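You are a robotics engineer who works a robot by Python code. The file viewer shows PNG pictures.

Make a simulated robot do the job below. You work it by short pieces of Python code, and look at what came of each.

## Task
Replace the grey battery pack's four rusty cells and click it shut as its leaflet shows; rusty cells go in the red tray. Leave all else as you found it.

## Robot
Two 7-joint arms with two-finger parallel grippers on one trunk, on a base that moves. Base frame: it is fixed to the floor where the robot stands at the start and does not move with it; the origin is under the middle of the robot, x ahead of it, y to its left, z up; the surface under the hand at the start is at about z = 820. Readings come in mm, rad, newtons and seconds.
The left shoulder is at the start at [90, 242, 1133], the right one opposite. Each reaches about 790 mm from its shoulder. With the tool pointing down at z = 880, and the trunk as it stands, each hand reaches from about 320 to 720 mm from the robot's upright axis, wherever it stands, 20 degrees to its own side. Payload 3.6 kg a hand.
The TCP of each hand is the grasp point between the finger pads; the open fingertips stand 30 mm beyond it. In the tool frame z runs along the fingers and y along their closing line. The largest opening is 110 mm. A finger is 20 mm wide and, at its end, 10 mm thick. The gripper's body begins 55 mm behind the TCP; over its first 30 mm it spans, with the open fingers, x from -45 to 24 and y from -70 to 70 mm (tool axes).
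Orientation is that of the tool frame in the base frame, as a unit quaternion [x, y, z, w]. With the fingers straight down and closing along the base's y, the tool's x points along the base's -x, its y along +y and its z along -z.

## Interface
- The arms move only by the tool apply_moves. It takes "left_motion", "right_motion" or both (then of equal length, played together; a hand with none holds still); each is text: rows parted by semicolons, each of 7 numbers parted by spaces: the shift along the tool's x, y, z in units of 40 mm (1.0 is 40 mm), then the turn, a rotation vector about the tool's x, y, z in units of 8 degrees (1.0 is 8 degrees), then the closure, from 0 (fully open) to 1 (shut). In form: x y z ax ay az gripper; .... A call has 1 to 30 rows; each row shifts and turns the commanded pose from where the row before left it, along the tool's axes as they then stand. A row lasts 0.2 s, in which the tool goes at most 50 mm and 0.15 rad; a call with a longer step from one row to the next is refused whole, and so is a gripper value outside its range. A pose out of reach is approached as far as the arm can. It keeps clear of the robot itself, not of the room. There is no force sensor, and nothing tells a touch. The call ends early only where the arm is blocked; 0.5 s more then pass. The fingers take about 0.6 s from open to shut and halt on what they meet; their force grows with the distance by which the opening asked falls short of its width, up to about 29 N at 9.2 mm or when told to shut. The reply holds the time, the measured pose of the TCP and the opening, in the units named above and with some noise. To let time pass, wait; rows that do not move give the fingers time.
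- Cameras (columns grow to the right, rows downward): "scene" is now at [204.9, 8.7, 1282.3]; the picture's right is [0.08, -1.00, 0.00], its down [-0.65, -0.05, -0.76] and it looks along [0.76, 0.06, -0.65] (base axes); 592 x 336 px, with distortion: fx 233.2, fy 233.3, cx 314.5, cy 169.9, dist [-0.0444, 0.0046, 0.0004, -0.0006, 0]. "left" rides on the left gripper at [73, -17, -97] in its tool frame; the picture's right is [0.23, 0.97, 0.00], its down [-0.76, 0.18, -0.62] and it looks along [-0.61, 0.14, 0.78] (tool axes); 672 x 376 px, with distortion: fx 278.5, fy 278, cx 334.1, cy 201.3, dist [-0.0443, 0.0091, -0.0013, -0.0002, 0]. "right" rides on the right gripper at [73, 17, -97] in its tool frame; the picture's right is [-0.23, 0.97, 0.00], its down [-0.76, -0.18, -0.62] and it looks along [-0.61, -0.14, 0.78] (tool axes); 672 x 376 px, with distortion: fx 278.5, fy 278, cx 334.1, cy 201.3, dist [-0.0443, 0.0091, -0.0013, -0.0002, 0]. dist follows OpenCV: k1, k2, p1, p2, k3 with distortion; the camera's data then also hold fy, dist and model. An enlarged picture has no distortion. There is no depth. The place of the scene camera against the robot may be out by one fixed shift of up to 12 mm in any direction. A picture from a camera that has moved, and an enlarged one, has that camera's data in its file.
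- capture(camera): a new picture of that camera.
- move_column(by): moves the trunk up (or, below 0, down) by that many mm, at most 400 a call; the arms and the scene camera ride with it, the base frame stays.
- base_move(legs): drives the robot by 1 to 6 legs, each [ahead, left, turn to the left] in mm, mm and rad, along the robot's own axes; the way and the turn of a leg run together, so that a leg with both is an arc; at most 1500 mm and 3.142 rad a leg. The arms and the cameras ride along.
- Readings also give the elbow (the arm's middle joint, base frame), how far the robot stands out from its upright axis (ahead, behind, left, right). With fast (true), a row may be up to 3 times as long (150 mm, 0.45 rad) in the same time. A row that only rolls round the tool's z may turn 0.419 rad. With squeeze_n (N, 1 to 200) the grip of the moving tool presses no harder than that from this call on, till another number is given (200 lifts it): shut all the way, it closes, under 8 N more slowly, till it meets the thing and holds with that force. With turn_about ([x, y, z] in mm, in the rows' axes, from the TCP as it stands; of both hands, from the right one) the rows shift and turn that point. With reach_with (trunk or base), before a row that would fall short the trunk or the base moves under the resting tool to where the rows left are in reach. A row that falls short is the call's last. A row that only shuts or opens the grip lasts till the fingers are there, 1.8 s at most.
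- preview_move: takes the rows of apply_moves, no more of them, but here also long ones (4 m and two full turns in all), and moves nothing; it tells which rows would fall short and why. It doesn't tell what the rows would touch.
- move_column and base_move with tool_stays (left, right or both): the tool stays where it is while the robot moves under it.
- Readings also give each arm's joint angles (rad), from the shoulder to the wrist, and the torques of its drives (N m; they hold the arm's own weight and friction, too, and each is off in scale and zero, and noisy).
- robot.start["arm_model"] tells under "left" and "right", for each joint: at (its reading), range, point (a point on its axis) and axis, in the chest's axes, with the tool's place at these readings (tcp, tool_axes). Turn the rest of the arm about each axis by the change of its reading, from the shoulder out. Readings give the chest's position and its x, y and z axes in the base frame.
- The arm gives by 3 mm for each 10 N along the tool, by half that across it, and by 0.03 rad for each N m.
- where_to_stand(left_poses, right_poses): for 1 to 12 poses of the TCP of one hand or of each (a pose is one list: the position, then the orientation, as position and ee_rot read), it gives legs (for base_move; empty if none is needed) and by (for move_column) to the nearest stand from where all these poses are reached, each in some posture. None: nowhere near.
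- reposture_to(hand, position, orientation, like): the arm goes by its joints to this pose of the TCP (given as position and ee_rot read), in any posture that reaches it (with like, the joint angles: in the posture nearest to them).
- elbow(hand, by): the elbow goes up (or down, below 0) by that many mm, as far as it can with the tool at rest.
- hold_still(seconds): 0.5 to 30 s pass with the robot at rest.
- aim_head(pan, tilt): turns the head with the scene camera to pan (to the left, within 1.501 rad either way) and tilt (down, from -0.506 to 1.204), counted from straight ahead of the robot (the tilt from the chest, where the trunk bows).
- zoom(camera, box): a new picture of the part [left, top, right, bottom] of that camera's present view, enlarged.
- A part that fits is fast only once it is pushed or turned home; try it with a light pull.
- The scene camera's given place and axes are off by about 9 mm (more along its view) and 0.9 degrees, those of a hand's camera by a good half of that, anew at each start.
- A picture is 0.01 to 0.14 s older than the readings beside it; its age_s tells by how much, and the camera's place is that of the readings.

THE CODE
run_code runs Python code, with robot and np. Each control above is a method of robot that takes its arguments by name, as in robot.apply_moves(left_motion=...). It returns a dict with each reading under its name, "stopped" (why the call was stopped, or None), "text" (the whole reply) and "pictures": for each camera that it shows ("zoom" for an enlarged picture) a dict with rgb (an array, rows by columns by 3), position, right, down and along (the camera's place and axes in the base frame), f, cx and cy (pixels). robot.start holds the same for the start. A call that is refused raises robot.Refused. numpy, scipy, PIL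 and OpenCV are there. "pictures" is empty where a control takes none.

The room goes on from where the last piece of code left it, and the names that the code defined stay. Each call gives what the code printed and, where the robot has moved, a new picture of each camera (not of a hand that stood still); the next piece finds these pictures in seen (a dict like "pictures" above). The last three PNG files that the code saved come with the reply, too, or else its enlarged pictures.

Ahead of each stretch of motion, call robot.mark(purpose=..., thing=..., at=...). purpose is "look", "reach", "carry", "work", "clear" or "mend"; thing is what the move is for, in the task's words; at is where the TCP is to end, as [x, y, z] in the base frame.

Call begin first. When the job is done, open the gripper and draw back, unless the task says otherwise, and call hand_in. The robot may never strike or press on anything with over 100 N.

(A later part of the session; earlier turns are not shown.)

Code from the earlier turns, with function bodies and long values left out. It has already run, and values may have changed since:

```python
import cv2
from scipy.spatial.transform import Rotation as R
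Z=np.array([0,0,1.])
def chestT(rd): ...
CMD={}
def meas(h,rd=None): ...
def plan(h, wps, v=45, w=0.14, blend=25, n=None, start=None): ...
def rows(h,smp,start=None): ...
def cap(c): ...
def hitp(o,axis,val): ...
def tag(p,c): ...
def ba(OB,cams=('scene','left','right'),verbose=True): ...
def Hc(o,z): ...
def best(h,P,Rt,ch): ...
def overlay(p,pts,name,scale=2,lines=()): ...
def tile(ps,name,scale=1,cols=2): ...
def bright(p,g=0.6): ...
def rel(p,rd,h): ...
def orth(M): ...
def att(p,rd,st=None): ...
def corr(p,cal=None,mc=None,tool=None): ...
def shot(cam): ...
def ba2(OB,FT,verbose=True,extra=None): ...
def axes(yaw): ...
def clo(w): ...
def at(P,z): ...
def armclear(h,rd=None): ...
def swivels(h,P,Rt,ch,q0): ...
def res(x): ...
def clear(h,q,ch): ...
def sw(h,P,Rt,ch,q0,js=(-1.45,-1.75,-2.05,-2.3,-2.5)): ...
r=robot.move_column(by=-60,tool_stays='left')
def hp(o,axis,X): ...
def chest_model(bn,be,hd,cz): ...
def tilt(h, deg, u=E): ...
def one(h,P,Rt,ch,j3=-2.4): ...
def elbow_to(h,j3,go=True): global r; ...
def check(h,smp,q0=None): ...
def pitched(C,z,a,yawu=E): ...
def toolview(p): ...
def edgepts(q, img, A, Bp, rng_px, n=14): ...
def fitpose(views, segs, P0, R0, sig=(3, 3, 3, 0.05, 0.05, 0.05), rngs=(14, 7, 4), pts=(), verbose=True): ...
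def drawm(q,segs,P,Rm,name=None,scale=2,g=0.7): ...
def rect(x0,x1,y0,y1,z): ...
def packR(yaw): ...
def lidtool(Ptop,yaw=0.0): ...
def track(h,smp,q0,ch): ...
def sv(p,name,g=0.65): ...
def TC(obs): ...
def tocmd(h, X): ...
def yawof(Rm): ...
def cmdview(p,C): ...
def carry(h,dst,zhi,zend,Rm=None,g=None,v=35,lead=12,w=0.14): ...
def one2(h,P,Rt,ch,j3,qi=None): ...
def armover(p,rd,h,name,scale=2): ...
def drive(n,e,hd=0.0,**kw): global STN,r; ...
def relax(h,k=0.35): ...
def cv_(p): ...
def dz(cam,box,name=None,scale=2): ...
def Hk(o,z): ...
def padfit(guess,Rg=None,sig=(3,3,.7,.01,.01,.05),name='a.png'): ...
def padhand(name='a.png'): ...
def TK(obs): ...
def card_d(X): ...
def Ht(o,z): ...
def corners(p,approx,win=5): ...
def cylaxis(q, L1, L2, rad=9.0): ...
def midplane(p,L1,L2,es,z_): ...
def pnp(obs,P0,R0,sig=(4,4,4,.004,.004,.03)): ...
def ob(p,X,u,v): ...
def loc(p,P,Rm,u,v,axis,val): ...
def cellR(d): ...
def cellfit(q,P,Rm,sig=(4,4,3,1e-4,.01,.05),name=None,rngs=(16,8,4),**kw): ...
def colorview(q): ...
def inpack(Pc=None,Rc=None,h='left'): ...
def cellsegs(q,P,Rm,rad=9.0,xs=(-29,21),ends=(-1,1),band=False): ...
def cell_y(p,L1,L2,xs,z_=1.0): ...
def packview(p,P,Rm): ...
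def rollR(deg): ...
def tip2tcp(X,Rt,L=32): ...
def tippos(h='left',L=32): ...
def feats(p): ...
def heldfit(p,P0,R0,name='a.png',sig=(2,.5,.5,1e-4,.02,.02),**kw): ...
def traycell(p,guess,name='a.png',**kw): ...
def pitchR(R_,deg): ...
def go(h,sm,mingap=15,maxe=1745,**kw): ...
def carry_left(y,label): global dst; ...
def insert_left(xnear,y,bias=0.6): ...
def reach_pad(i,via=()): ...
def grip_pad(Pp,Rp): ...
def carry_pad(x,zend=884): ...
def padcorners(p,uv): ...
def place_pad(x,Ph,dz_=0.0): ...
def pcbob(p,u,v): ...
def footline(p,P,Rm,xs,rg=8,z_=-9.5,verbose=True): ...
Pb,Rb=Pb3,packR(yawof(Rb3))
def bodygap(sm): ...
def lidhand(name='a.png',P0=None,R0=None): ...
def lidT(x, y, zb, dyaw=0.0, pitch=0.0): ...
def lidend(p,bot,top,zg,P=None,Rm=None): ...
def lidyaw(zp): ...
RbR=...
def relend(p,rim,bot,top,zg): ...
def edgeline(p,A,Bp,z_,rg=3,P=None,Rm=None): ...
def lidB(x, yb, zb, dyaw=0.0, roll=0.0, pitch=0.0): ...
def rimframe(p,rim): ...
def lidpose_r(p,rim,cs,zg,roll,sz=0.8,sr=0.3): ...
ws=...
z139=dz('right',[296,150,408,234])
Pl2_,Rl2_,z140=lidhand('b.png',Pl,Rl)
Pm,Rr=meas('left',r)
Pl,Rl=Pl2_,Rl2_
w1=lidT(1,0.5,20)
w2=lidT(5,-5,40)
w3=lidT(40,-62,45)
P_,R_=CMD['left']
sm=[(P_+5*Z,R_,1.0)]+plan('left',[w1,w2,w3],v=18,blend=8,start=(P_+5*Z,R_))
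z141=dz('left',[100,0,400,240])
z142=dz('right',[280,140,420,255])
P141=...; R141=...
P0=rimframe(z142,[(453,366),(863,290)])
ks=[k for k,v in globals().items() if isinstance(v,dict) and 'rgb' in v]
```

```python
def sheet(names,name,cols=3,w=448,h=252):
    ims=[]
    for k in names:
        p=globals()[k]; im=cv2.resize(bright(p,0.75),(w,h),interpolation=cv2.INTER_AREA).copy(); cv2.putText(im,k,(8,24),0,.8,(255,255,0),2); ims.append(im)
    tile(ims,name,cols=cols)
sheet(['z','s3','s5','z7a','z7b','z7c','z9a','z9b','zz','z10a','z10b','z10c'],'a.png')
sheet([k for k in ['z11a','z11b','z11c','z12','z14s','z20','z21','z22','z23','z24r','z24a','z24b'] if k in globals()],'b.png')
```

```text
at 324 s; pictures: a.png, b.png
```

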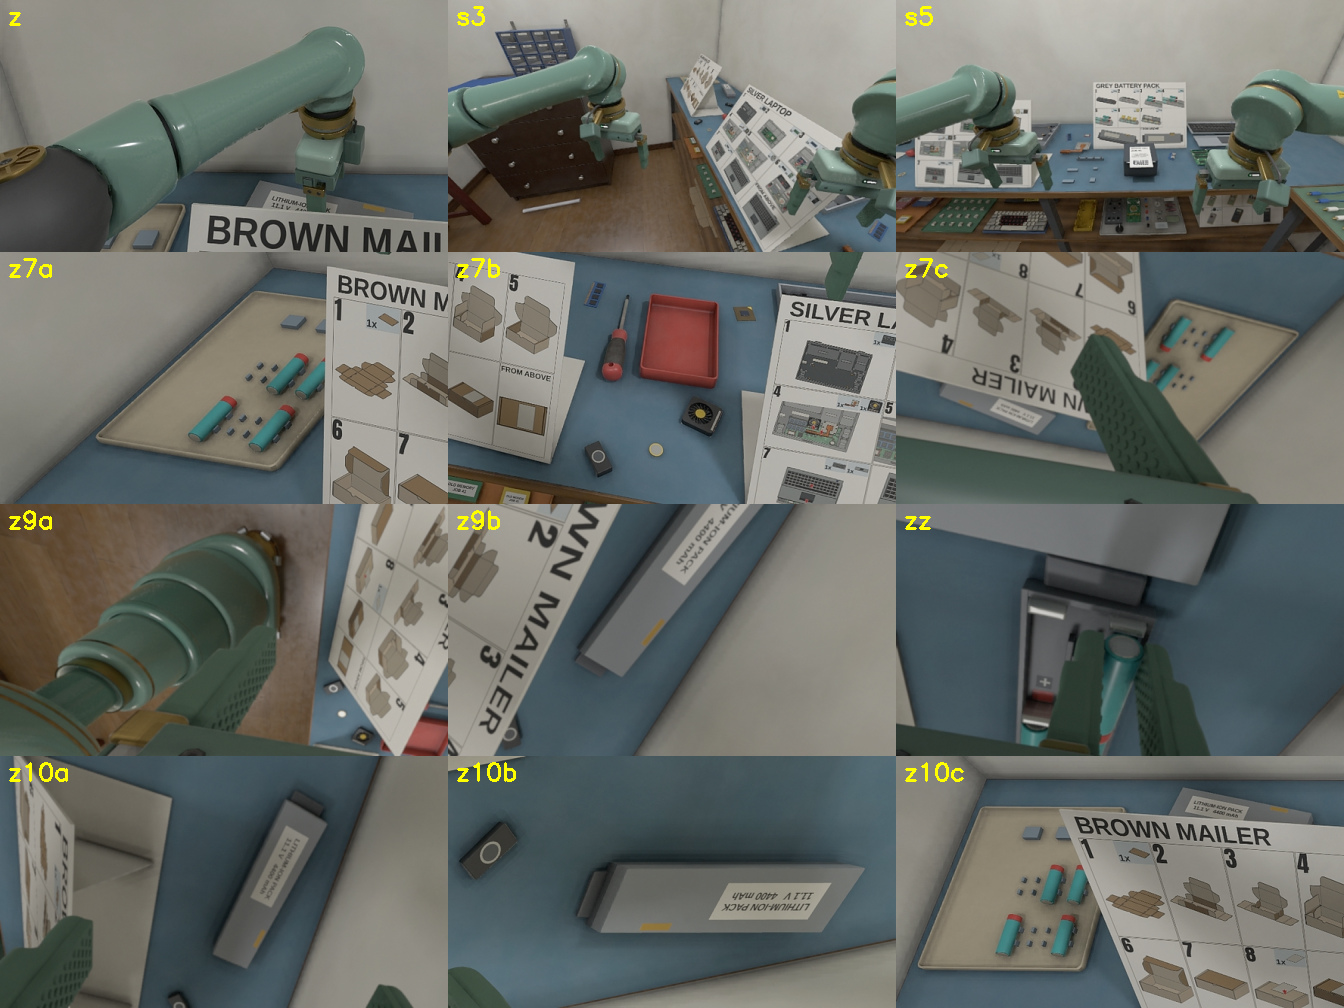

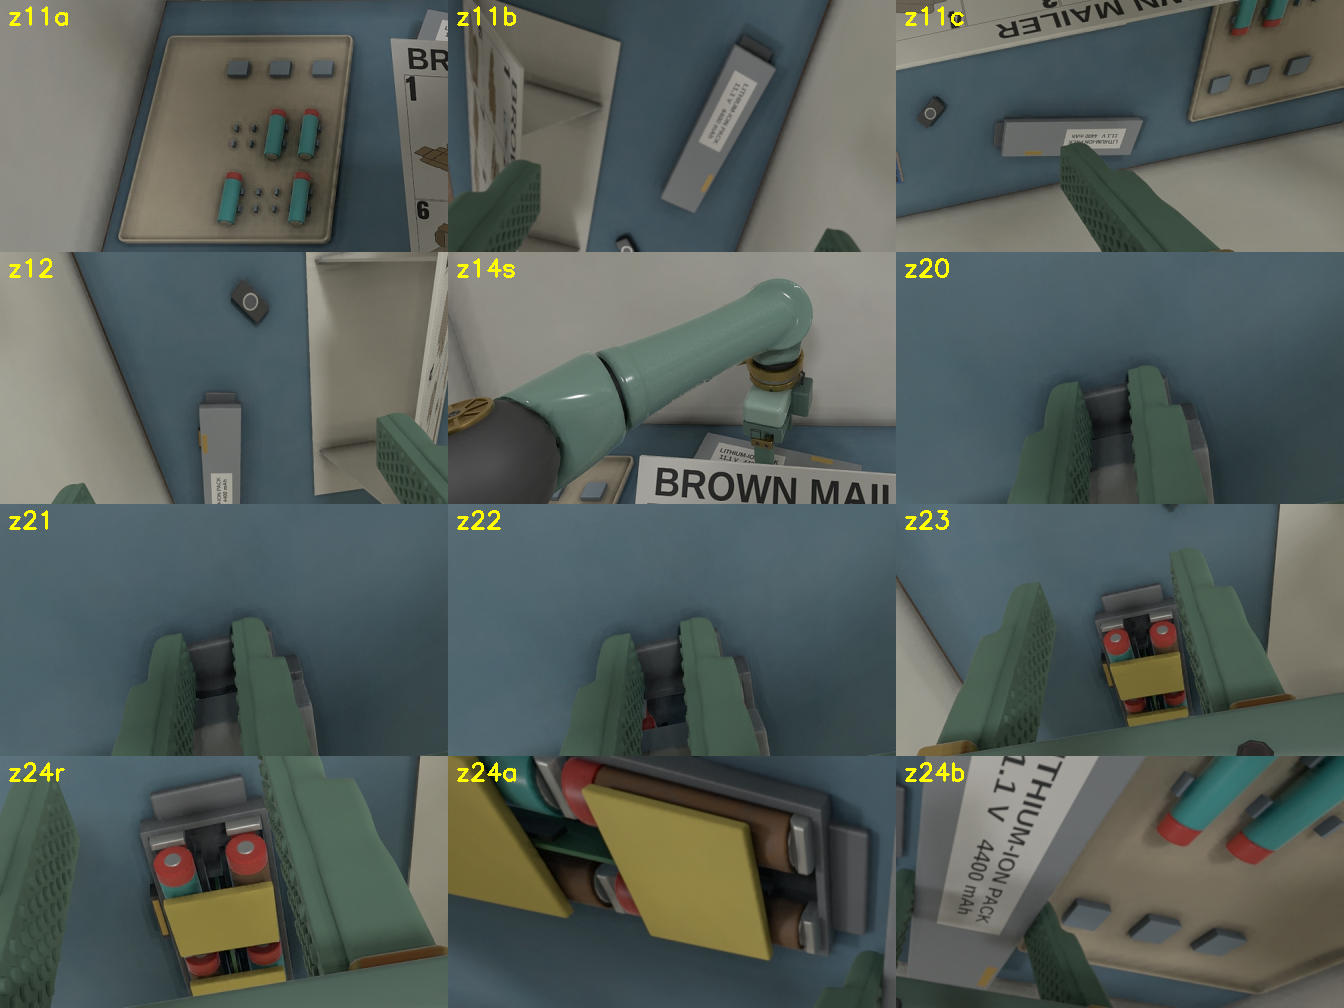

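```python
def lidF(x,yf,zf,dyaw=0.0,roll=0.0,pitch=0.0):
    # the same for the inner bottom edge of the front wall
    Rw=packR(yawof(Rb)+np.radians(dyaw))@R.from_rotvec([0,np.radians(pitch),0]).as_matrix()@R.from_rotvec([np.radians(roll),0,0]).as_matrix(); Rt=Rw@Rl.T
    return Pb+Rb@np.array([x,yf,zf])-Rw@np.array([0,27.4,-16.0])-Rt@Pl,Rt
Pl2_,Rl2_,_=lidhand('b.png',Pl,Rl); Pl,Rl=Pl2_,Rl2_
w1=lidF(1,35.5,36,dyaw=.05,roll=-6); w2=lidF(1,35.5,18,dyaw=.05,roll=-6); w3=lidF(1,35.5,10,dyaw=.05,roll=-6); w4=lidF(1,26,10,dyaw=.05,roll=-6); w5=lidT(1,0,0)
sm=plan('left',[w1],v=25); q=check('left',sm); bodygap(sm+[(w3[0],w3[1],1)])
ch=chestT(r)
for j3 in (-2.2,-2.35,-2.5): print(j3,[one2('left',*w,ch,j3,q) for w in (w1,w3,w4,w5)])
```

```text
fit n 98 med 0.18 dx [ 0.01  0.06 -0.03] deg [ 0.13  0.17 -0.1 ]
lid in hand [ 1.08 -0.14 17.94] [-0.03 -0.59 -0.22]
left rows 5 min card gap 36 at row 4 max elbow e 1559 end elbow [ 410.84 1559.07 1189.93] end q [ 2.19  0.51 -2.13  1.72  2.15 -1.32 -0.13] min lim 0.44
hand gap to card 63 row 4
-2.2 [(40, 1552, np.float64(0.48)), (25, 1551, np.float64(0.48)), (29, 1547, np.float64(0.47)), (30, 1535, np.float64(0.43))]
-2.35 [(47, 1533, np.float64(0.41)), (34, 1532, np.float64(0.41)), (38, 1528, np.float64(0.39)), (38, 1517, np.float64(0.36))]
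-2.5 [(52, 1507, np.float64(0.31)), (40, 1507, np.float64(0.31)), (45, 1503, np.float64(0.3)), (48, 1494, np.float64(0.27))]
at 324 s; pictures: b.png
```

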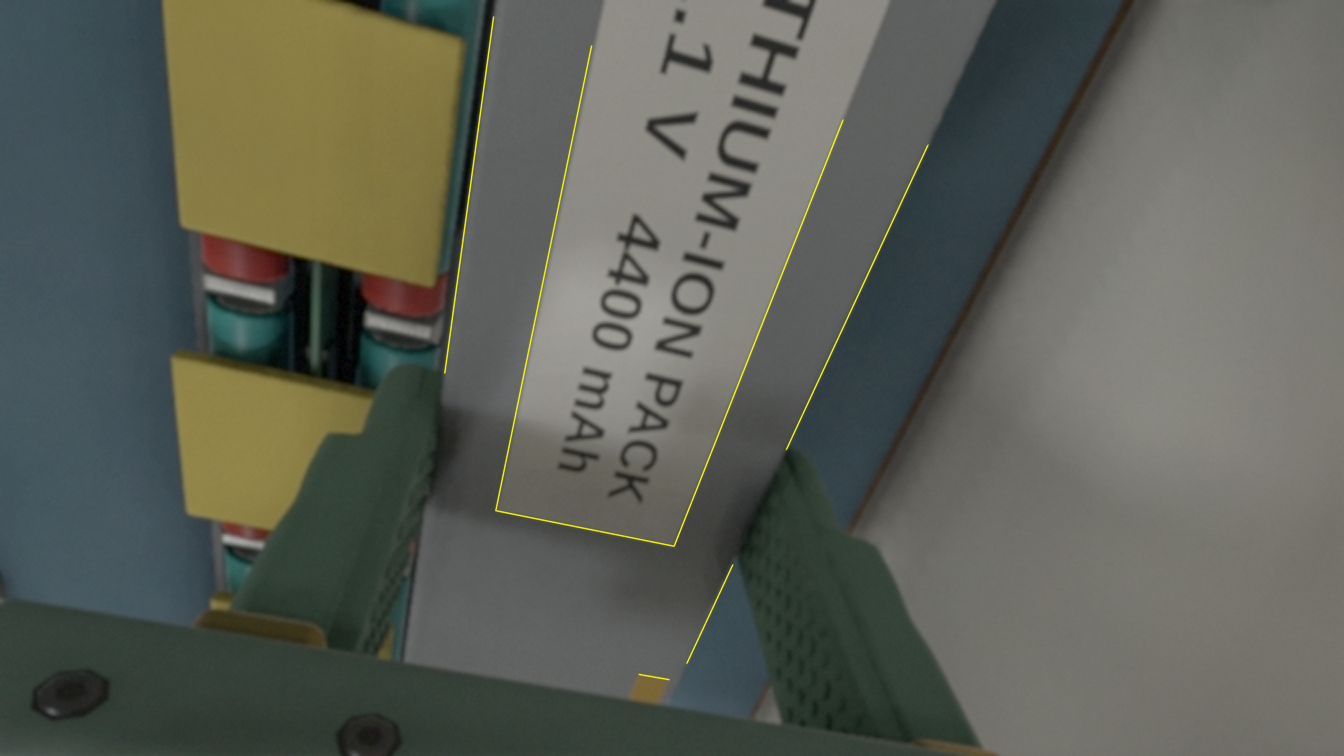

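```python
z143=dz('left',[165,70,300,215]); sv(z143,'a.png',0.6)
```

```text
at 324 s; pictures: a.png
```

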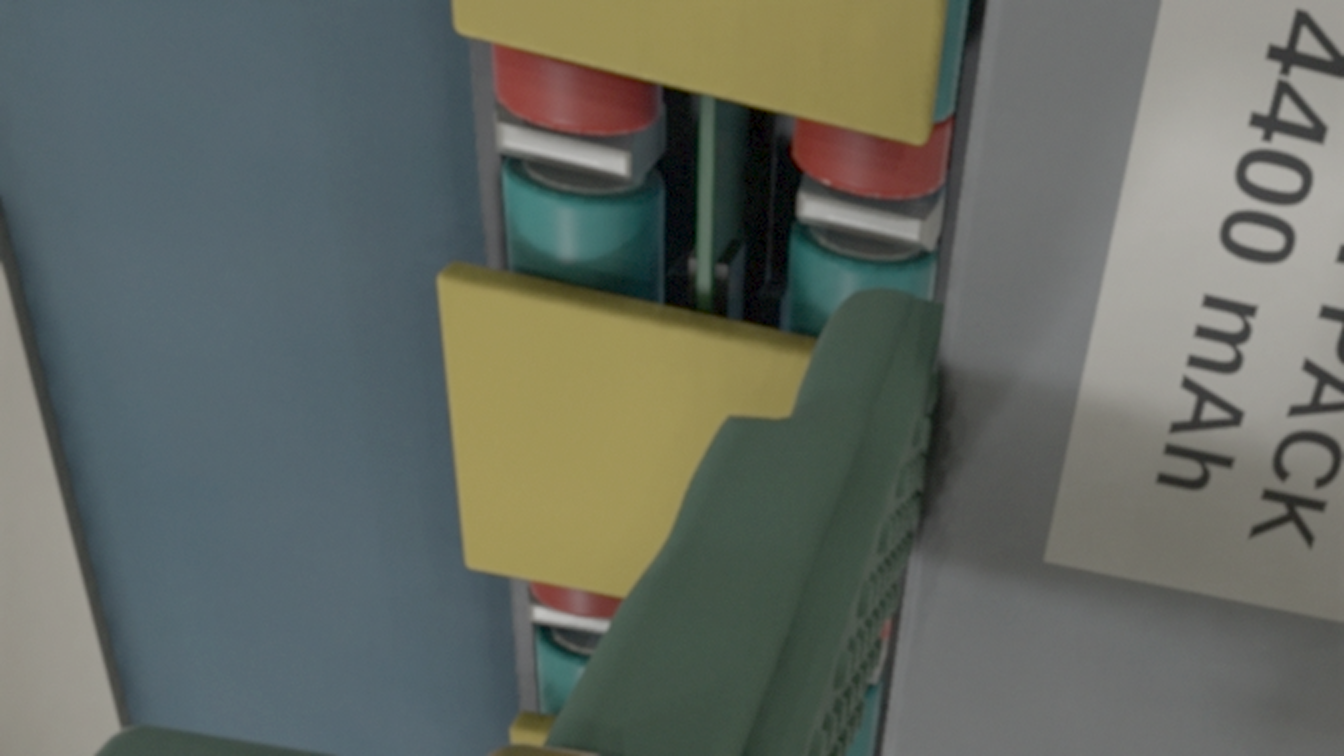

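```python
print([np.round(loc(z143,P141,R141,u,v,2,13.3),1) for u,v in [(439,280),(808,355),(466,568),(620,599),(455,35),(923,144)]])
sm=plan('left',[w1],v=25); go('left',sm)
elbow_to('left',-2.5)
go('left',plan('left',[w2],v=9))
z144=dz('right',[296,150,408,234]); sv(z144,'a.png')
Pl2_,Rl2_,z145=lidhand('b.png',Pl,Rl); lidyaw(z145)
def byreading():
    Pm,Rr=meas('left',r); print('by reading: lid rot',np.degrees(R.from_matrix(Rb.T@Rr@Rl2_).as_rotvec()),'bottom centre',Rb.T@(Pm+Rr@(Pl2_+Rl2_@[0,0,-16])-Pb))
byreading()
```

```text
[array([20.1, 30.3, 13.3]), array([ 20.7, -13.8,  13.3]), array([-23.2,  30.6,  13.3]), array([-23.6,   9.7,  13.3]), array([49.8, 26. , 13.3]), array([ 50.1, -24.8,  13.3])]
rows 5 gap 36 elbow e 1559
t 325.3 stopped None base [  39.45 1182.77] 0.0 chest [ 120.14 1186.04 1107.1 ]
  left [ 589.04 1335.59  904.2 ] err [1.15 0.18 0.92] 0.011 w 59.3 el [ 410.02 1557.23 1194.2 ] q [ 2.18  0.51 -2.13  1.71  2.15 -1.33 -0.13] tq [14.35 -0.73  8.05 -1.52  0.04 -0.07 -0.14]
clear 37
left elbow by 64 [ 2.42  0.31 -2.5   1.71  2.37 -0.97 -0.38] (np.float64(53.198788591515026), array([ 400.2 , 1506.36, 1255.13]))
t 326.4 stopped None base [  39.45 1182.77] 0.0 chest [ 120.58 1186.27 1107.2 ]
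  left [ 589.39 1335.86  903.9 ] err [1.51 0.45 0.62] 0.01 w 59.3 el [ 402.41 1512.14 1253.3 ] q [ 2.4   0.33 -2.47  1.71  2.35 -1.   -0.35] tq [14.34  0.55  6.31 -2.83  0.07 -0.06 -0.11]
clear 53
rows 2 gap 40 elbow e 1525
t 327.2 stopped None base [  39.54 1182.73] 0.0 chest [ 120.49 1186.99 1105.3 ]
  left [ 589.4  1335.19  887.6 ] err [ 1.52 -0.22  2.32] 0.011 w 59.3 el [ 408.92 1517.54 1234.6 ] q [ 2.35  0.35 -2.44  1.71  2.28 -1.01 -0.31] tq [14.44 -0.08  6.31 -2.6   0.05 -0.05 -0.15]
clear 43
fit n 98 med 0.17 dx [ 0.04 -0.01  0.07] deg [-0.03 -0.13  0.02]
lid in hand [ 1.12 -0.12 17.88] [-0.06 -0.72 -0.2 ]
foot n 27 slope deg -2.43 y mid 99.2 at -9 rms 0.02
lid by command [ 0.98  8.25 20.86] yaw 0.05 | foot y0 98.8 slope -2.43 -> true yaw 0.07 true y 7.35
by reading: lid rot [-5.83 -0.31  0.55] bottom centre [ 1.    6.84 23.25]
at 327 s; pictures: scene, left, a.png, b.png
```

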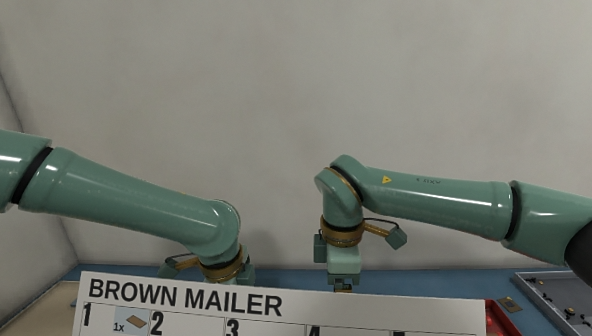

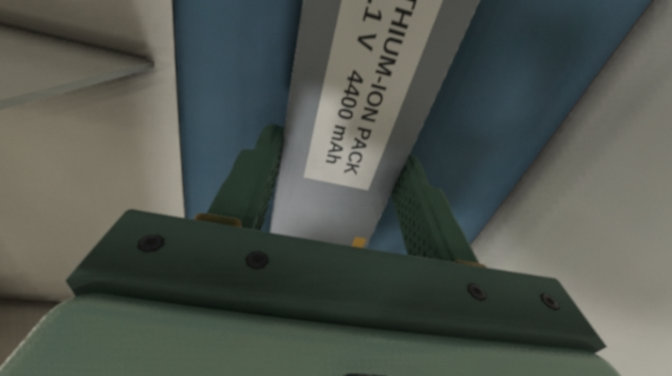

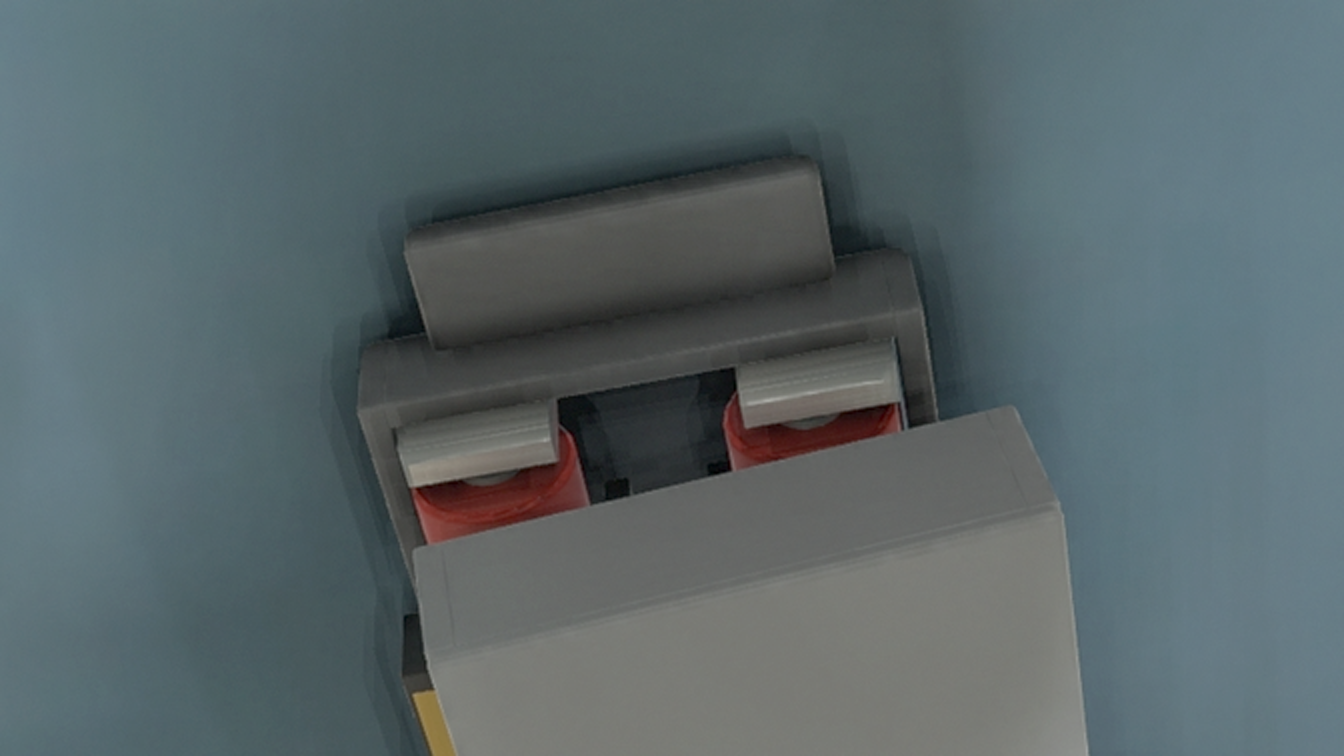

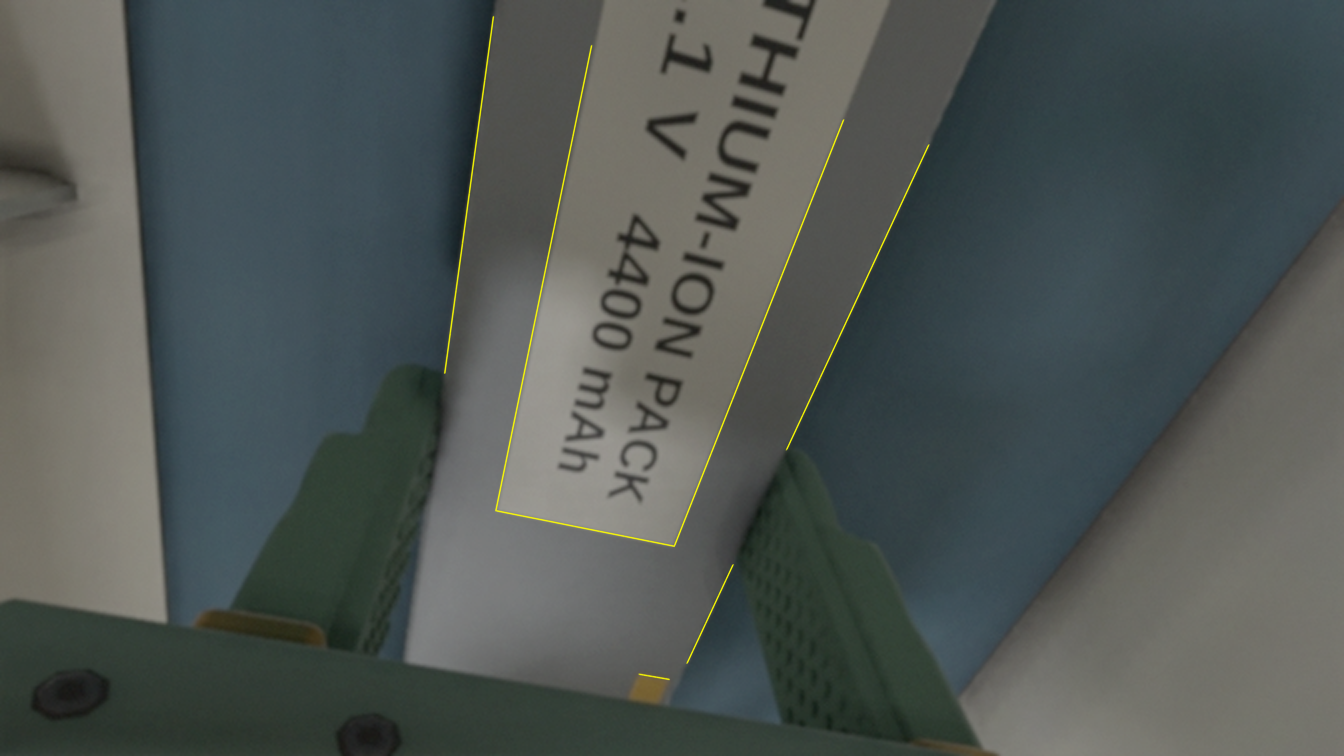

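```python
Pl,Rl=Pl2_,Rl2_
lidpose_r(z144,[(358,408),(923,307)],[(413,549),(1016,406),(427,668),(1062,510)],23,-5.9)
DY=0.3
w3=lidF(1,36,8.8,dyaw=DY,roll=-6); w4=lidF(1,28.5,8.8,dyaw=DY,roll=-6)
sm=plan('left',[w3],v=5); sm+=[sm[-1]]+plan('left',[w4],v=2.2,start=w3)
go('left',sm)
z146=dz('right',[296,150,408,234]); sv(z146,'a.png')
Pl2_,Rl2_,z147=lidhand('b.png',Pl,Rl); lidyaw(z147); byreading()
```

```text
right end: dx -0.87 y 6.51 z 23.02 yaw -0.31 roll -5.85 res [ 0.1  1.9 -0.4 -0.1 -0.3 -1.8  0.6  0.1]
rows 8 gap 28 elbow e 1546
t 329.2 stopped None base [  39.45 1182.77] 0.0 chest [ 119.89 1184.61 1105.4 ]
  left [ 595.51 1336.79  877.2 ] err [0.63 1.67 1.19] 0.007 w 59.3 el [ 415.76 1542.01 1198.3 ] q [ 2.21  0.45 -2.26  1.68  2.15 -1.16 -0.21] tq [14.56  0.38  7.03 -1.5  -0.12  0.11 -0.13]
clear 31
fit n 98 med 0.18 dx [-0.02 -0.02 -0.  ] deg [-0.04 -0.06  0.04]
lid in hand [ 1.1  -0.1  17.88] [-0.1  -0.78 -0.15]
foot n 27 slope deg -2.31 y mid 98.52 at -9 rms 0.01
lid by command [ 0.86  1.25 11.66] yaw 0.3 | foot y0 98.15 slope -2.31 -> true yaw 0.44 true y 1.0
by reading: lid rot [-6.16 -0.07  0.13] bottom centre [ 2.57  0.57 12.86]
at 329 s; pictures: scene, left, a.png, b.png
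```

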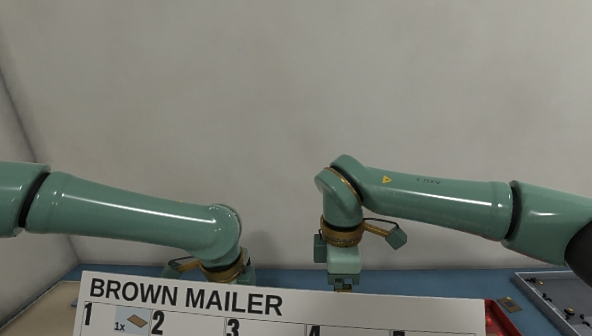

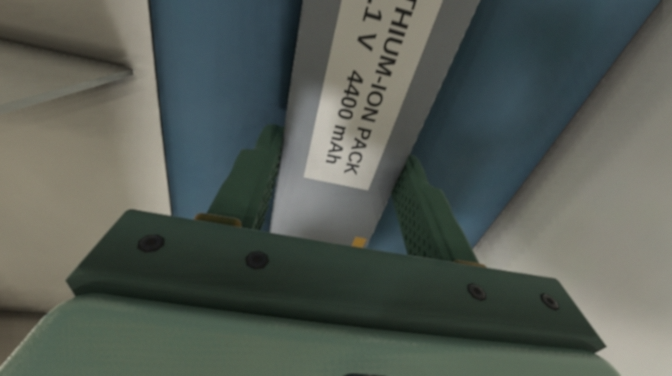

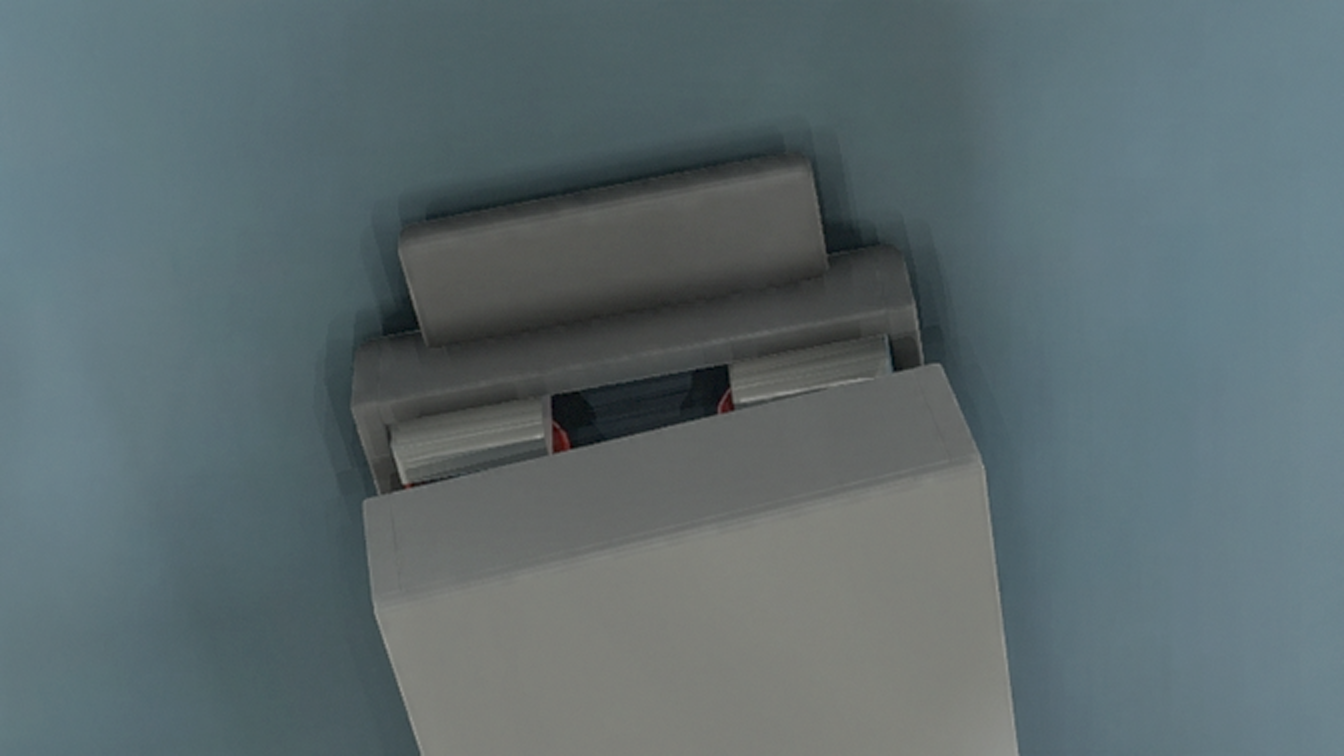

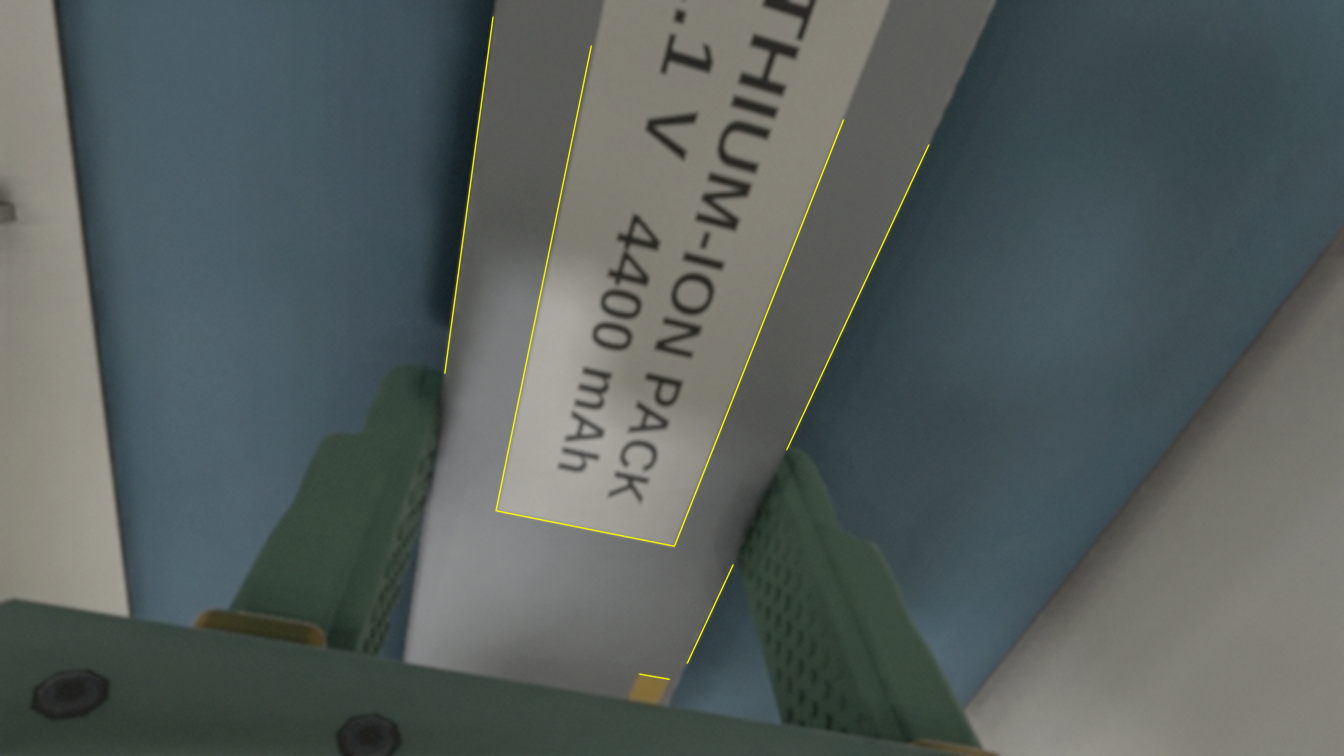

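```python
Pl,Rl=Pl2_,Rl2_
y=lidpose_r(z146,[(352,405),(917,304)],[(363,500),(940,364),(376,613),(983,464)],12.8,-6.1)
```

```text
right end: dx 1.22 y 1.30 z 12.43 yaw 0.20 roll -6.15 res [ 0.1  2.3  0.5  0.6 -0.9 -2.1  0.4 -0.6]
at 329 s; pictures: none, as the robot has not moved
```

```python
ws=[lidF(.4,27.1,8.9,dyaw=DY,roll=-6),lidF(0,25.8,8.9,dyaw=DY,roll=-6),lidF(0,25.8,8.9,dyaw=DY,roll=-6),lidF(0,26.2,8.9,dyaw=DY,roll=-4.8),lidF(0,26.4,8.8,dyaw=DY,roll=-3.6),lidF(0,26.5,8.7,dyaw=DY,roll=-2.4),lidF(0,26.5,8.5,dyaw=DY,roll=-1.2),lidF(0,26.7,8.2,dyaw=DY,roll=0)]
go('left',[(a,b,1.0) for a,b in ws])
z148=dz('right',[296,150,408,234]); sv(z148,'a.png')
Pl2_,Rl2_,z149=lidhand('b.png',Pl,Rl); lidyaw(z149); byreading()
```

```text
rows 8 gap 28 elbow e 1544
t 331.1 stopped None base [  39.45 1182.77] 0.0 chest [ 119.77 1186.66 1107.8 ]
  left [ 601.49 1334.01  876.8 ] err [1.16 0.02 4.08] 0.013 w 59.3 el [ 423.11 1540.45 1179.7 ] q [ 2.12  0.44 -2.17  1.55  2.27 -1.32 -0.27] tq [11.33 -0.15  4.32  0.22  0.55  0.15 -0.06]
clear 34
fit n 98 med 0.17 dx [-0.1  -0.08 -0.09] deg [-0.07 -0.23  0.03]
lid in hand [ 1.   -0.02 17.97] [-0.17 -1.01 -0.13]
foot n 26 slope deg -2.31 y mid 99.19 at -12 rms 0.01
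lid by command [-0.14 -0.7   8.2 ] yaw 0.3 | foot y0 98.72 slope -2.31 -> true yaw 0.44 true y -1.52
by reading: lid rot [-0.75 -0.42 -0.04] bottom centre [-0.02 -2.36 12.19]
at 332 s; pictures: scene, left, a.png, b.png
```

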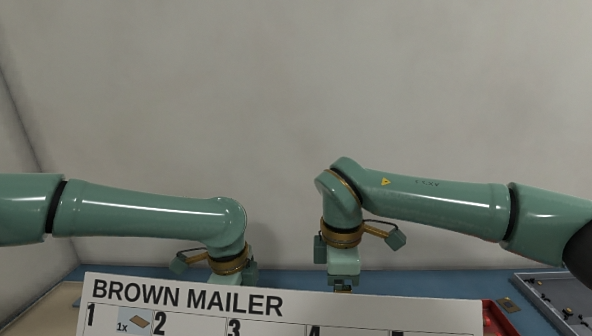

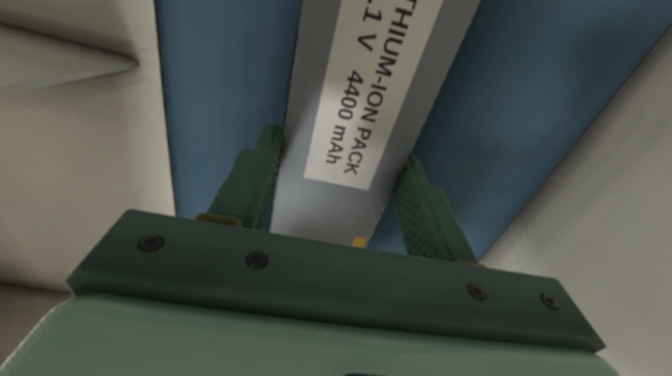

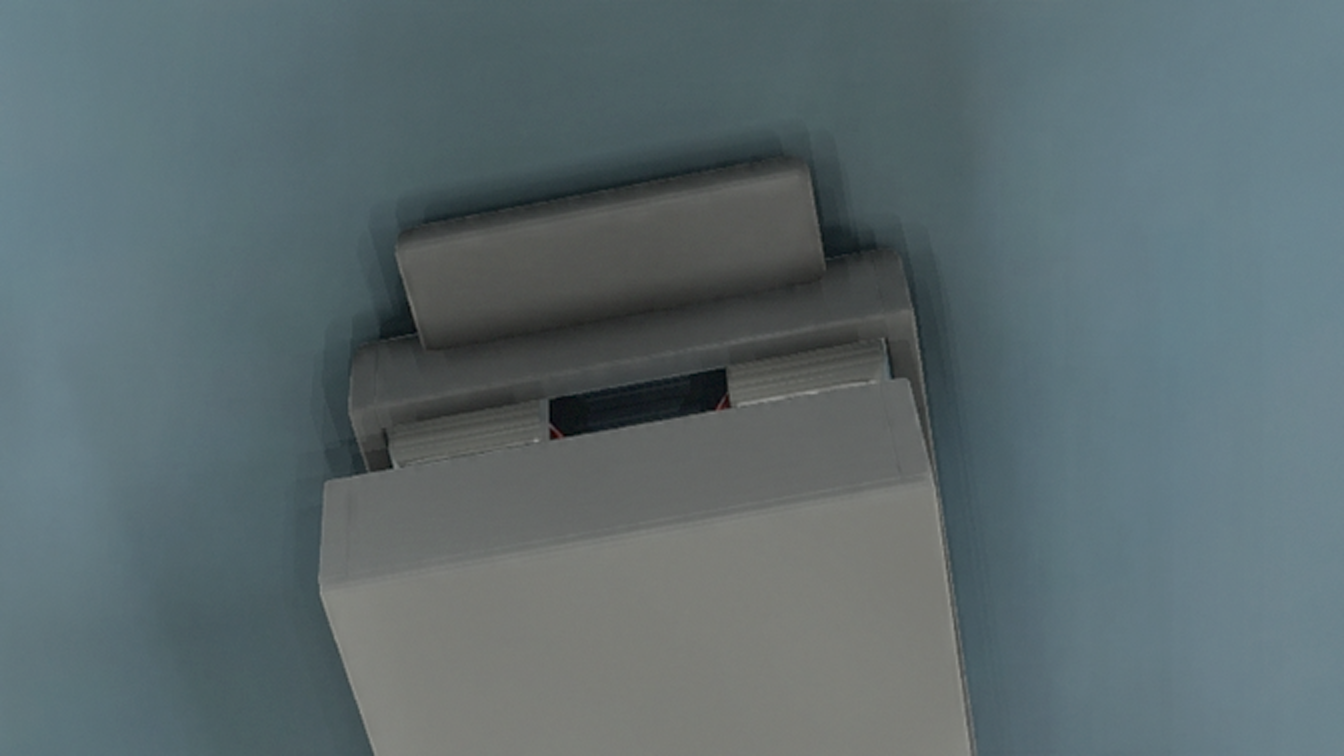

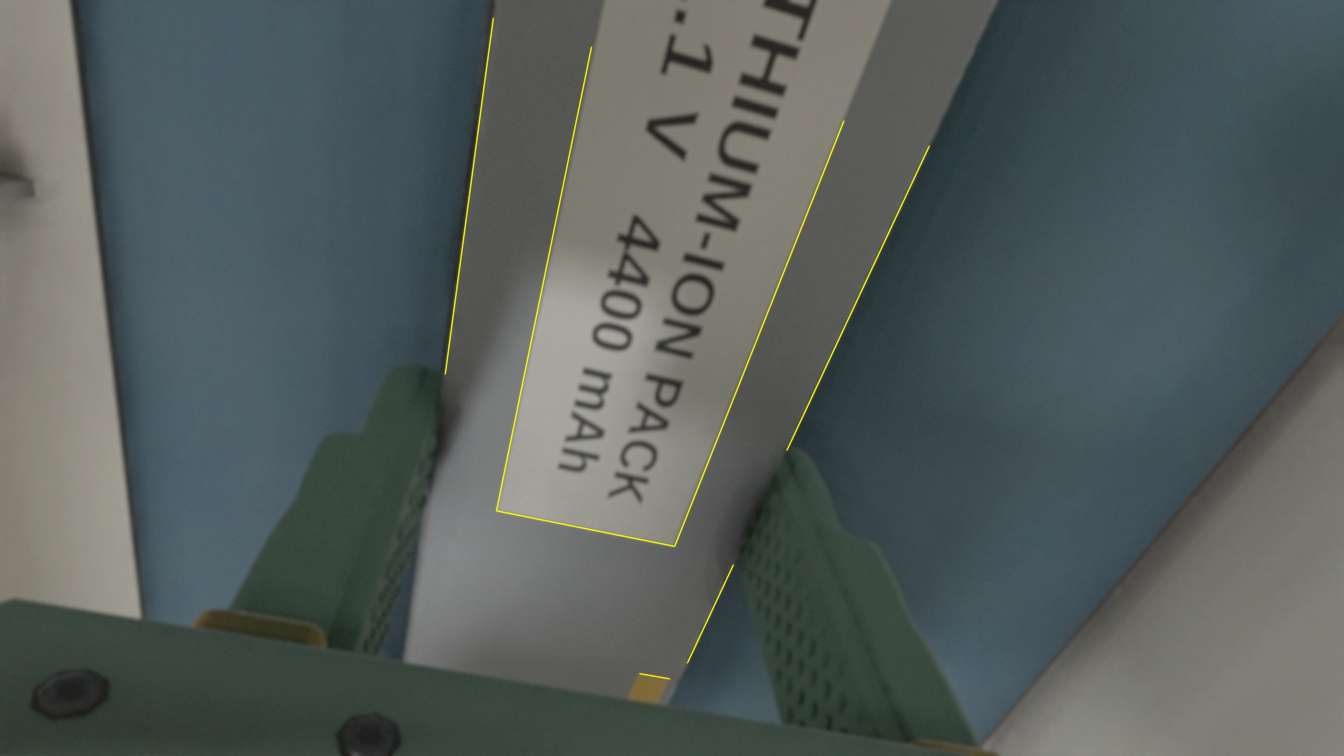

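```python
lidpose_r(z148,[(349,409),(914,309)],[(325,482),(907,377),(319,594),(935,485)],11.4,-.7)
Pl,Rl=Pl2_,Rl2_
w1=lidT(0,-1,20); w2=lidT(5,-5,40); w3=lidT(40,-66,55)
robot.mark(purpose='mend',thing='lid that will not go down',at=list(map(float,w3[0])))
P_,R_=CMD['left']
sm=[(P_+5*Z,R_,1.0)]+plan('left',[w1,w2,w3],v=18,blend=8,start=(P_+5*Z,R_)); go('left',sm)
z150=dz('left',[130,10,330,215]); sv(z150,'a.png'); z151=dz('right',[280,140,420,255]); sv(z151,'b.png')
```

```text
right end: dx -0.15 y -1.98 z 12.18 yaw 0.26 roll -0.76 res [ 0.3  1.6  0.6  1.4 -0.1 -1.7 -0.8 -1.3]
rows 8 gap 34 elbow e 1540
t 334.1 stopped None base [  39.45 1182.77] 0.0 chest [ 120.15 1185.6  1105.6 ]
  left [ 666.56 1372.73  918.8 ] err [-0.09  0.21 -0.82] 0.008 w 59.3 el [ 427.95 1532.77 1165.2 ] q [ 2.07  0.42 -2.05  1.19  2.43 -1.58 -0.45] tq [17.57  0.    6.75 -1.47 -0.03  0.05 -0.07]
clear 62
at 334 s; pictures: scene, left, a.png, b.png
```

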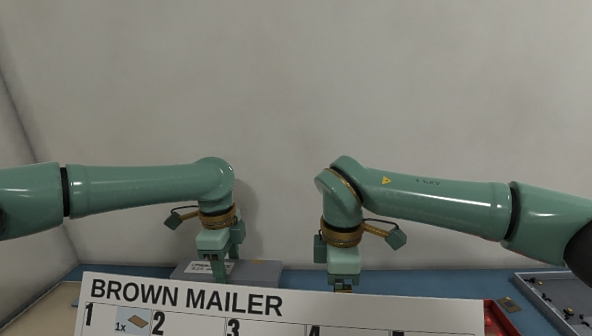

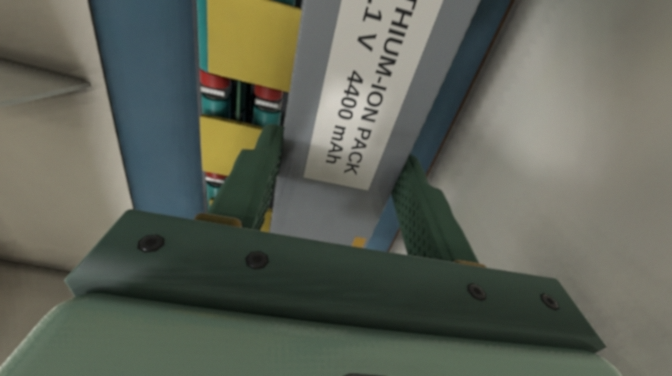

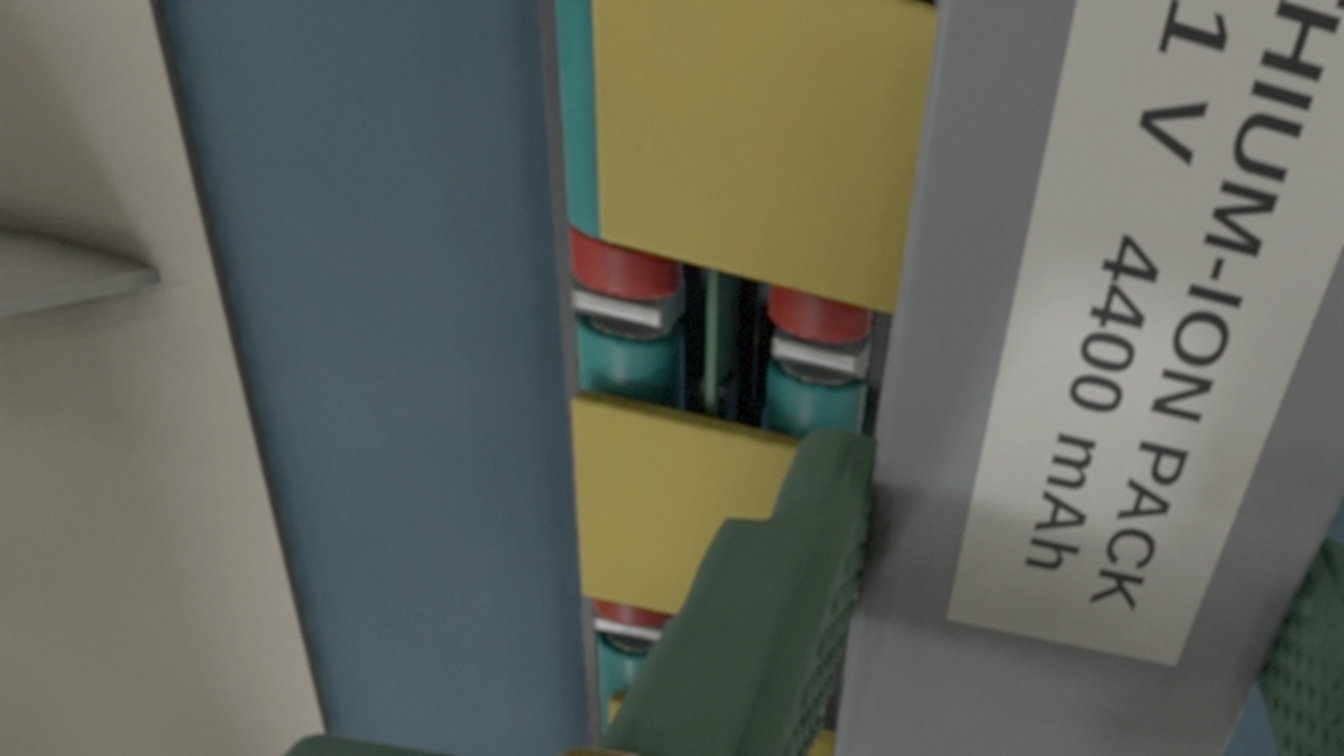

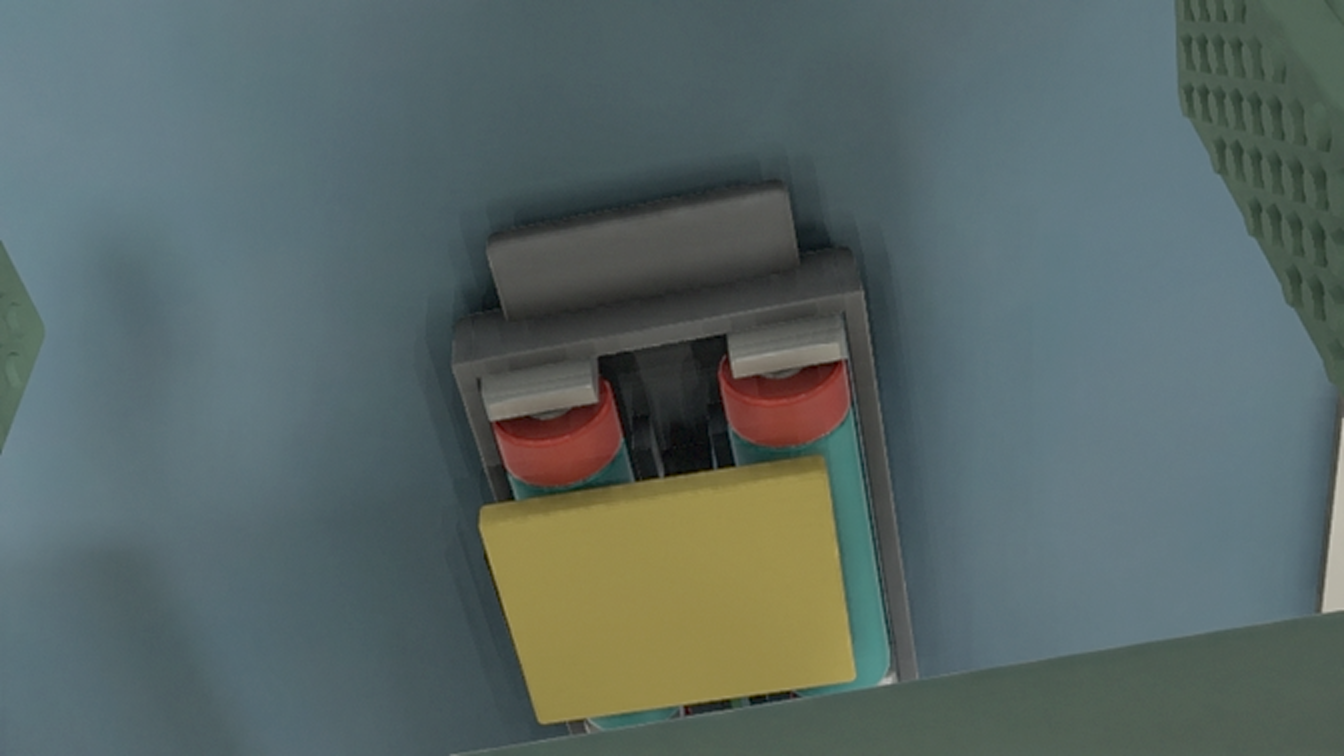

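```python
import inspect
p=robot.capture(camera='scene')['pictures']['scene']; sv(p,'s.png')
p=robot.capture(camera='left')['pictures']['left']; sv(p,'l.png')
p=robot.capture(camera='right')['pictures']['right']; sv(p,'r.png')
```

```text
at 334 s; pictures: s.png, l.png, r.png
```

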